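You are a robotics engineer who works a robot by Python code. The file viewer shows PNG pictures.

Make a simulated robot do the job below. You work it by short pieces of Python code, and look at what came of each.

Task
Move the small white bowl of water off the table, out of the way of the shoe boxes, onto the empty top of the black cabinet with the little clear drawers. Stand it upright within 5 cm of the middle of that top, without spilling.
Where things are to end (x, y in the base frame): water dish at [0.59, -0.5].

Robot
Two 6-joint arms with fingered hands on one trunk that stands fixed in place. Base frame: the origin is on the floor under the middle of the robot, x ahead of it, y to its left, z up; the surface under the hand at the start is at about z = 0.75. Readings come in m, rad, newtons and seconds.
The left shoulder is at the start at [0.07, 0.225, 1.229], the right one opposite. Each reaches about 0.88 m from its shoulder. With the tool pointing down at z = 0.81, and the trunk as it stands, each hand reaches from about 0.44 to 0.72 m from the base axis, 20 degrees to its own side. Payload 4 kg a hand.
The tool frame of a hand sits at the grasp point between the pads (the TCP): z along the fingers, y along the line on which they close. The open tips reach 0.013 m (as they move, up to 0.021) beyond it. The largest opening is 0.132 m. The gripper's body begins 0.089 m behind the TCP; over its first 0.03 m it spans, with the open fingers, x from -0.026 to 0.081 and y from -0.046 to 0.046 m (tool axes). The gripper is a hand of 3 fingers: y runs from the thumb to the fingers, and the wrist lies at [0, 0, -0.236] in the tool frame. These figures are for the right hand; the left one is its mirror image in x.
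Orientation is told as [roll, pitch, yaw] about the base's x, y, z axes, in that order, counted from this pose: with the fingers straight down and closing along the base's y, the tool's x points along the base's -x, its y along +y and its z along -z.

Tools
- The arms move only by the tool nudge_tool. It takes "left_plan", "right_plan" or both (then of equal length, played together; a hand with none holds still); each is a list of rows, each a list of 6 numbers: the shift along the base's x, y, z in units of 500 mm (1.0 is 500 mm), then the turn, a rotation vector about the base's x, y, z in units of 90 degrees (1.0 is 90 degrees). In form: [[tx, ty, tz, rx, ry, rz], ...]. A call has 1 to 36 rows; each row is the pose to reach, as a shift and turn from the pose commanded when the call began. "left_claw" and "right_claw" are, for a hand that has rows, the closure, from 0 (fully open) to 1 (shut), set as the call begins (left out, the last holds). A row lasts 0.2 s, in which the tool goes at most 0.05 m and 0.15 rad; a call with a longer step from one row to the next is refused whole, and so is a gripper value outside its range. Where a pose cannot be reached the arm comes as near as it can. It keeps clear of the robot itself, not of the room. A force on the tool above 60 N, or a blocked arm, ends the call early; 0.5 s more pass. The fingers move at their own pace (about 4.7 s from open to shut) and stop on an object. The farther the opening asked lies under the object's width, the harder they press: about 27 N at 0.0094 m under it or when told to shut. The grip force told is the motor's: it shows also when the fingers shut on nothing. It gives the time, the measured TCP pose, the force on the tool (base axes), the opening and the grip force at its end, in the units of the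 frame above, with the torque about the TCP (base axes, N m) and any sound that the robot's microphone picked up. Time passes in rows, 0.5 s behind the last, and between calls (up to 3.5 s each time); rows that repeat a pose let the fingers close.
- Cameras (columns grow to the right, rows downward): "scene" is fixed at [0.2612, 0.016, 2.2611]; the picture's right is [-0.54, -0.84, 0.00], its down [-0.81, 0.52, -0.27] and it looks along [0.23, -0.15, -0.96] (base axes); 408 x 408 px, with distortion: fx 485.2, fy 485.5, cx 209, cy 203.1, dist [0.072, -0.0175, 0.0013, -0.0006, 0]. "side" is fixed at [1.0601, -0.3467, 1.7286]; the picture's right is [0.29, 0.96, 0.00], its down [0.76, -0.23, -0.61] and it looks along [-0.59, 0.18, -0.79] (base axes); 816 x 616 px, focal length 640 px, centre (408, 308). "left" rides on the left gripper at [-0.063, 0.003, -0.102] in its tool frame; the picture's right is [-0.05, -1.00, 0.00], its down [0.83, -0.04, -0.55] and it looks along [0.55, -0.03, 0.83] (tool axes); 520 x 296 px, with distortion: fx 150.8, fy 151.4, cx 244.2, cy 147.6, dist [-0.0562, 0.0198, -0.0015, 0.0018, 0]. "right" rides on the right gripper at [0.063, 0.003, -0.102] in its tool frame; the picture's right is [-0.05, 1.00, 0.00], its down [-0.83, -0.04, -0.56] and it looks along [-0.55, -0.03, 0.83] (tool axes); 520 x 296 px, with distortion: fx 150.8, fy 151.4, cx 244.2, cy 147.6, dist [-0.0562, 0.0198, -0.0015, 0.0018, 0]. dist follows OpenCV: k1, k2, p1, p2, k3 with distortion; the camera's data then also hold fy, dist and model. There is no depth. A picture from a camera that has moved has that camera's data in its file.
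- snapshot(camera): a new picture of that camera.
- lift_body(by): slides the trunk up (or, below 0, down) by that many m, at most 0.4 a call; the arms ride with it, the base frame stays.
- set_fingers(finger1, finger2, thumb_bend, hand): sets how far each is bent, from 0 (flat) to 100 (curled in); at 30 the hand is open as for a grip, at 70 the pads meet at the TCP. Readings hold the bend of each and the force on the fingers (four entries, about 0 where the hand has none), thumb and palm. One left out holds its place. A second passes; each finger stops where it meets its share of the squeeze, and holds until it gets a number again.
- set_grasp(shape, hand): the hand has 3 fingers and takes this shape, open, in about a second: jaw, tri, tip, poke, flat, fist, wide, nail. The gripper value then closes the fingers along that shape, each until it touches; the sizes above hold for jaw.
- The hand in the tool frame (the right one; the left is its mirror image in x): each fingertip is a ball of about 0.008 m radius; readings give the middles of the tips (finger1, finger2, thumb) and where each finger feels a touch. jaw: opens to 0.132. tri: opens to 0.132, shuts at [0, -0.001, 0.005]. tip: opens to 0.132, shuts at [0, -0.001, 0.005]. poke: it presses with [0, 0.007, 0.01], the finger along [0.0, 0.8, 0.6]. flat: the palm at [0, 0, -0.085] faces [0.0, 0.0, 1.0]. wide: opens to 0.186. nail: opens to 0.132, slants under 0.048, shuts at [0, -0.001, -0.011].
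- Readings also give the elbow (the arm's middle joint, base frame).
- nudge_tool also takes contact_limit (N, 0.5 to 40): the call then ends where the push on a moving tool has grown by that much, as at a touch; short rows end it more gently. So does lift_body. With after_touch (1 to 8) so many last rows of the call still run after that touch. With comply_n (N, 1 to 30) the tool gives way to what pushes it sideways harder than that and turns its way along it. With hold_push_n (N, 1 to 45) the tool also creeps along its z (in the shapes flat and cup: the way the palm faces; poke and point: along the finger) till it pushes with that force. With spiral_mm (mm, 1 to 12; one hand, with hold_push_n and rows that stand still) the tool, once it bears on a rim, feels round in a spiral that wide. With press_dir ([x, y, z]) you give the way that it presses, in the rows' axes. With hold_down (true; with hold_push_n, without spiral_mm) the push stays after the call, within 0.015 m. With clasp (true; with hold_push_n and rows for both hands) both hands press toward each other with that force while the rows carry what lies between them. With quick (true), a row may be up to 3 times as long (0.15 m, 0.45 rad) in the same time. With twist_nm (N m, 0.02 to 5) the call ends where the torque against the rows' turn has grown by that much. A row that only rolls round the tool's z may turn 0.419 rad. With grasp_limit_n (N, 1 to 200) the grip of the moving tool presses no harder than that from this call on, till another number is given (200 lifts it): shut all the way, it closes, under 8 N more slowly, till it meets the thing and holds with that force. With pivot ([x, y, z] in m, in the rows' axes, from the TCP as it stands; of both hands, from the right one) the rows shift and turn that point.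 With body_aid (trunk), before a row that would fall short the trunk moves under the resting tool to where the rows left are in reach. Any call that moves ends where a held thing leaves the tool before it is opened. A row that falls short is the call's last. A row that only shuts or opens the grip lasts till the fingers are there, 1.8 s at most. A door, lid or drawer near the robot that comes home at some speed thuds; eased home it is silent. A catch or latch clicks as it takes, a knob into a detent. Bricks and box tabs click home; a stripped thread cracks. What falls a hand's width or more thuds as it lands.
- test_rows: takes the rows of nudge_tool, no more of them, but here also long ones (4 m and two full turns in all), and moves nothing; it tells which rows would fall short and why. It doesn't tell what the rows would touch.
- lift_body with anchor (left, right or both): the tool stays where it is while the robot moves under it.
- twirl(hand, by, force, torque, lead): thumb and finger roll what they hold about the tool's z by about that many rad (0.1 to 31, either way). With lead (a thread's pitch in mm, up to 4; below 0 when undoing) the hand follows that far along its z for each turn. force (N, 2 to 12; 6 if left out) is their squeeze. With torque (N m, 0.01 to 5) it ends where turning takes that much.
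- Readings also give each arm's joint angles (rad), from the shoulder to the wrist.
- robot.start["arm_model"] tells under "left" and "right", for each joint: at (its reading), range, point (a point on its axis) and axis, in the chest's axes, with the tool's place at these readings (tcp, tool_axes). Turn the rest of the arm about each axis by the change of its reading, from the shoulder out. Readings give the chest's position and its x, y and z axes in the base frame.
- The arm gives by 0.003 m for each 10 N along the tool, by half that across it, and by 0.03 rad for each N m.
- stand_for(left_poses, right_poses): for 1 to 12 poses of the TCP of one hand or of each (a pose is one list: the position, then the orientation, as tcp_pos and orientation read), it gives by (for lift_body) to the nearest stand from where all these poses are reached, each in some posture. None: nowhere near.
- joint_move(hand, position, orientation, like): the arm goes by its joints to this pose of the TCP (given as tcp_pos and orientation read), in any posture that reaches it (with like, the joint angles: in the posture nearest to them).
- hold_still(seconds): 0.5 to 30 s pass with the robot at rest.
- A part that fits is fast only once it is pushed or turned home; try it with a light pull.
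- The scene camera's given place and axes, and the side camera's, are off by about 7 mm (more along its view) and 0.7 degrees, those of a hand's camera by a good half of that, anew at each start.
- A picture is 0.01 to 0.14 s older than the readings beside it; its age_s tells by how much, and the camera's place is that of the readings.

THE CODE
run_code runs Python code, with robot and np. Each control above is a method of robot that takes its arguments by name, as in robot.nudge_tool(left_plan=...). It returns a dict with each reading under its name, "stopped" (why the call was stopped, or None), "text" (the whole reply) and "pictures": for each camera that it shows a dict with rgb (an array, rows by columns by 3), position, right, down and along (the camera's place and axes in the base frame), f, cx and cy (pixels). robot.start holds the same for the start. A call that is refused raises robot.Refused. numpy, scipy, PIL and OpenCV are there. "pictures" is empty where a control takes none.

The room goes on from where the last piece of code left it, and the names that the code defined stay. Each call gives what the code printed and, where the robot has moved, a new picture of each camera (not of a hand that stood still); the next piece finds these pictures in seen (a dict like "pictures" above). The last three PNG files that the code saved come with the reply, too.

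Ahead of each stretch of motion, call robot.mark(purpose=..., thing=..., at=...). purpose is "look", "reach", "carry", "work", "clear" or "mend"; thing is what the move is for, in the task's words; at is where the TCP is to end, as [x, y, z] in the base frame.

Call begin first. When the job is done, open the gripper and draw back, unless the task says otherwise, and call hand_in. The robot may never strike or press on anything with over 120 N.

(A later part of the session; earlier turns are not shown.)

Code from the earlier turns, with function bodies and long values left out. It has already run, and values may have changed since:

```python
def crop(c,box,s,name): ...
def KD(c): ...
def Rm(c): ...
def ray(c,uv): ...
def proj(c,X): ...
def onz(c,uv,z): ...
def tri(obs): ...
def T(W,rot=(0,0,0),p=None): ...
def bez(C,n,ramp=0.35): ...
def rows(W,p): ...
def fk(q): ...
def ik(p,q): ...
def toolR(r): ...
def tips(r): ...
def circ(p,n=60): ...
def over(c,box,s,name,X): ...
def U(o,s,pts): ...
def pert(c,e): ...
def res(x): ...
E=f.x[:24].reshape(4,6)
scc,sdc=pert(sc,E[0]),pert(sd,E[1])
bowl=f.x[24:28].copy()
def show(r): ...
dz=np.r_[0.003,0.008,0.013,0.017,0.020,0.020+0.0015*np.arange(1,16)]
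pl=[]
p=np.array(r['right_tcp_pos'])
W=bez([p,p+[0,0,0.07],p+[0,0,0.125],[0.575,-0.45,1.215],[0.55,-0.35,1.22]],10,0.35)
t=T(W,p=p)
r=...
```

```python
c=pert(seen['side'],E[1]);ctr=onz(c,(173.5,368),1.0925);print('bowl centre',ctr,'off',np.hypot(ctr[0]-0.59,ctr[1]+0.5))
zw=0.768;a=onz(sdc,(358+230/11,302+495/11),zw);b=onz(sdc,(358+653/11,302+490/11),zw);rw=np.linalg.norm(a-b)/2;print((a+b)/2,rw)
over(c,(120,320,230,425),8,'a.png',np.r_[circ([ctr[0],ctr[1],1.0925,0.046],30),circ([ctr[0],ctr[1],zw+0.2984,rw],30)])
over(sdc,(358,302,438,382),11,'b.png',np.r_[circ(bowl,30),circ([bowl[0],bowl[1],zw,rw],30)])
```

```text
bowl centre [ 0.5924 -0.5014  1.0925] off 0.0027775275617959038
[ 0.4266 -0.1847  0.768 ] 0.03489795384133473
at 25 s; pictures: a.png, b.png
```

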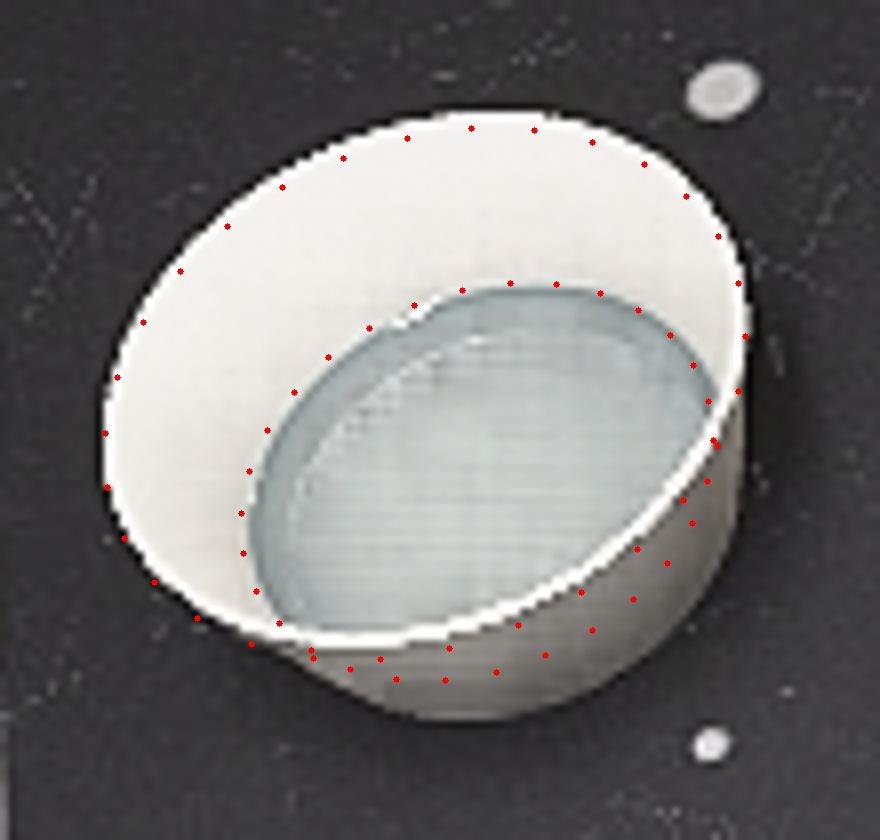

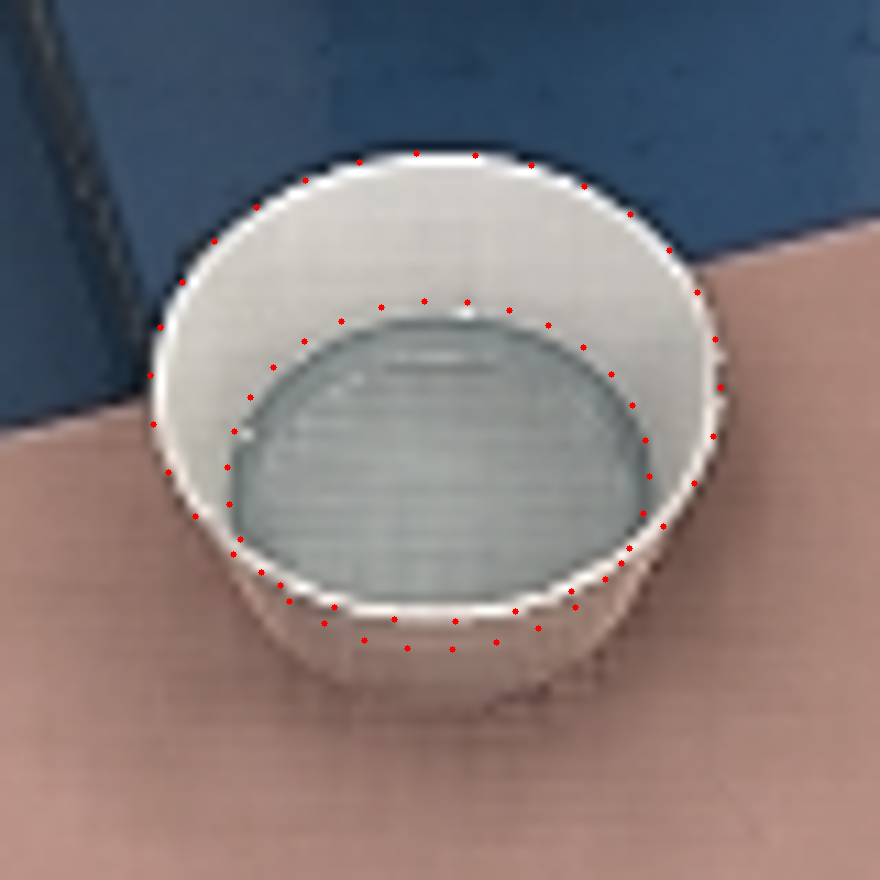

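Request:
hand_in()

```text
Handed in.
```

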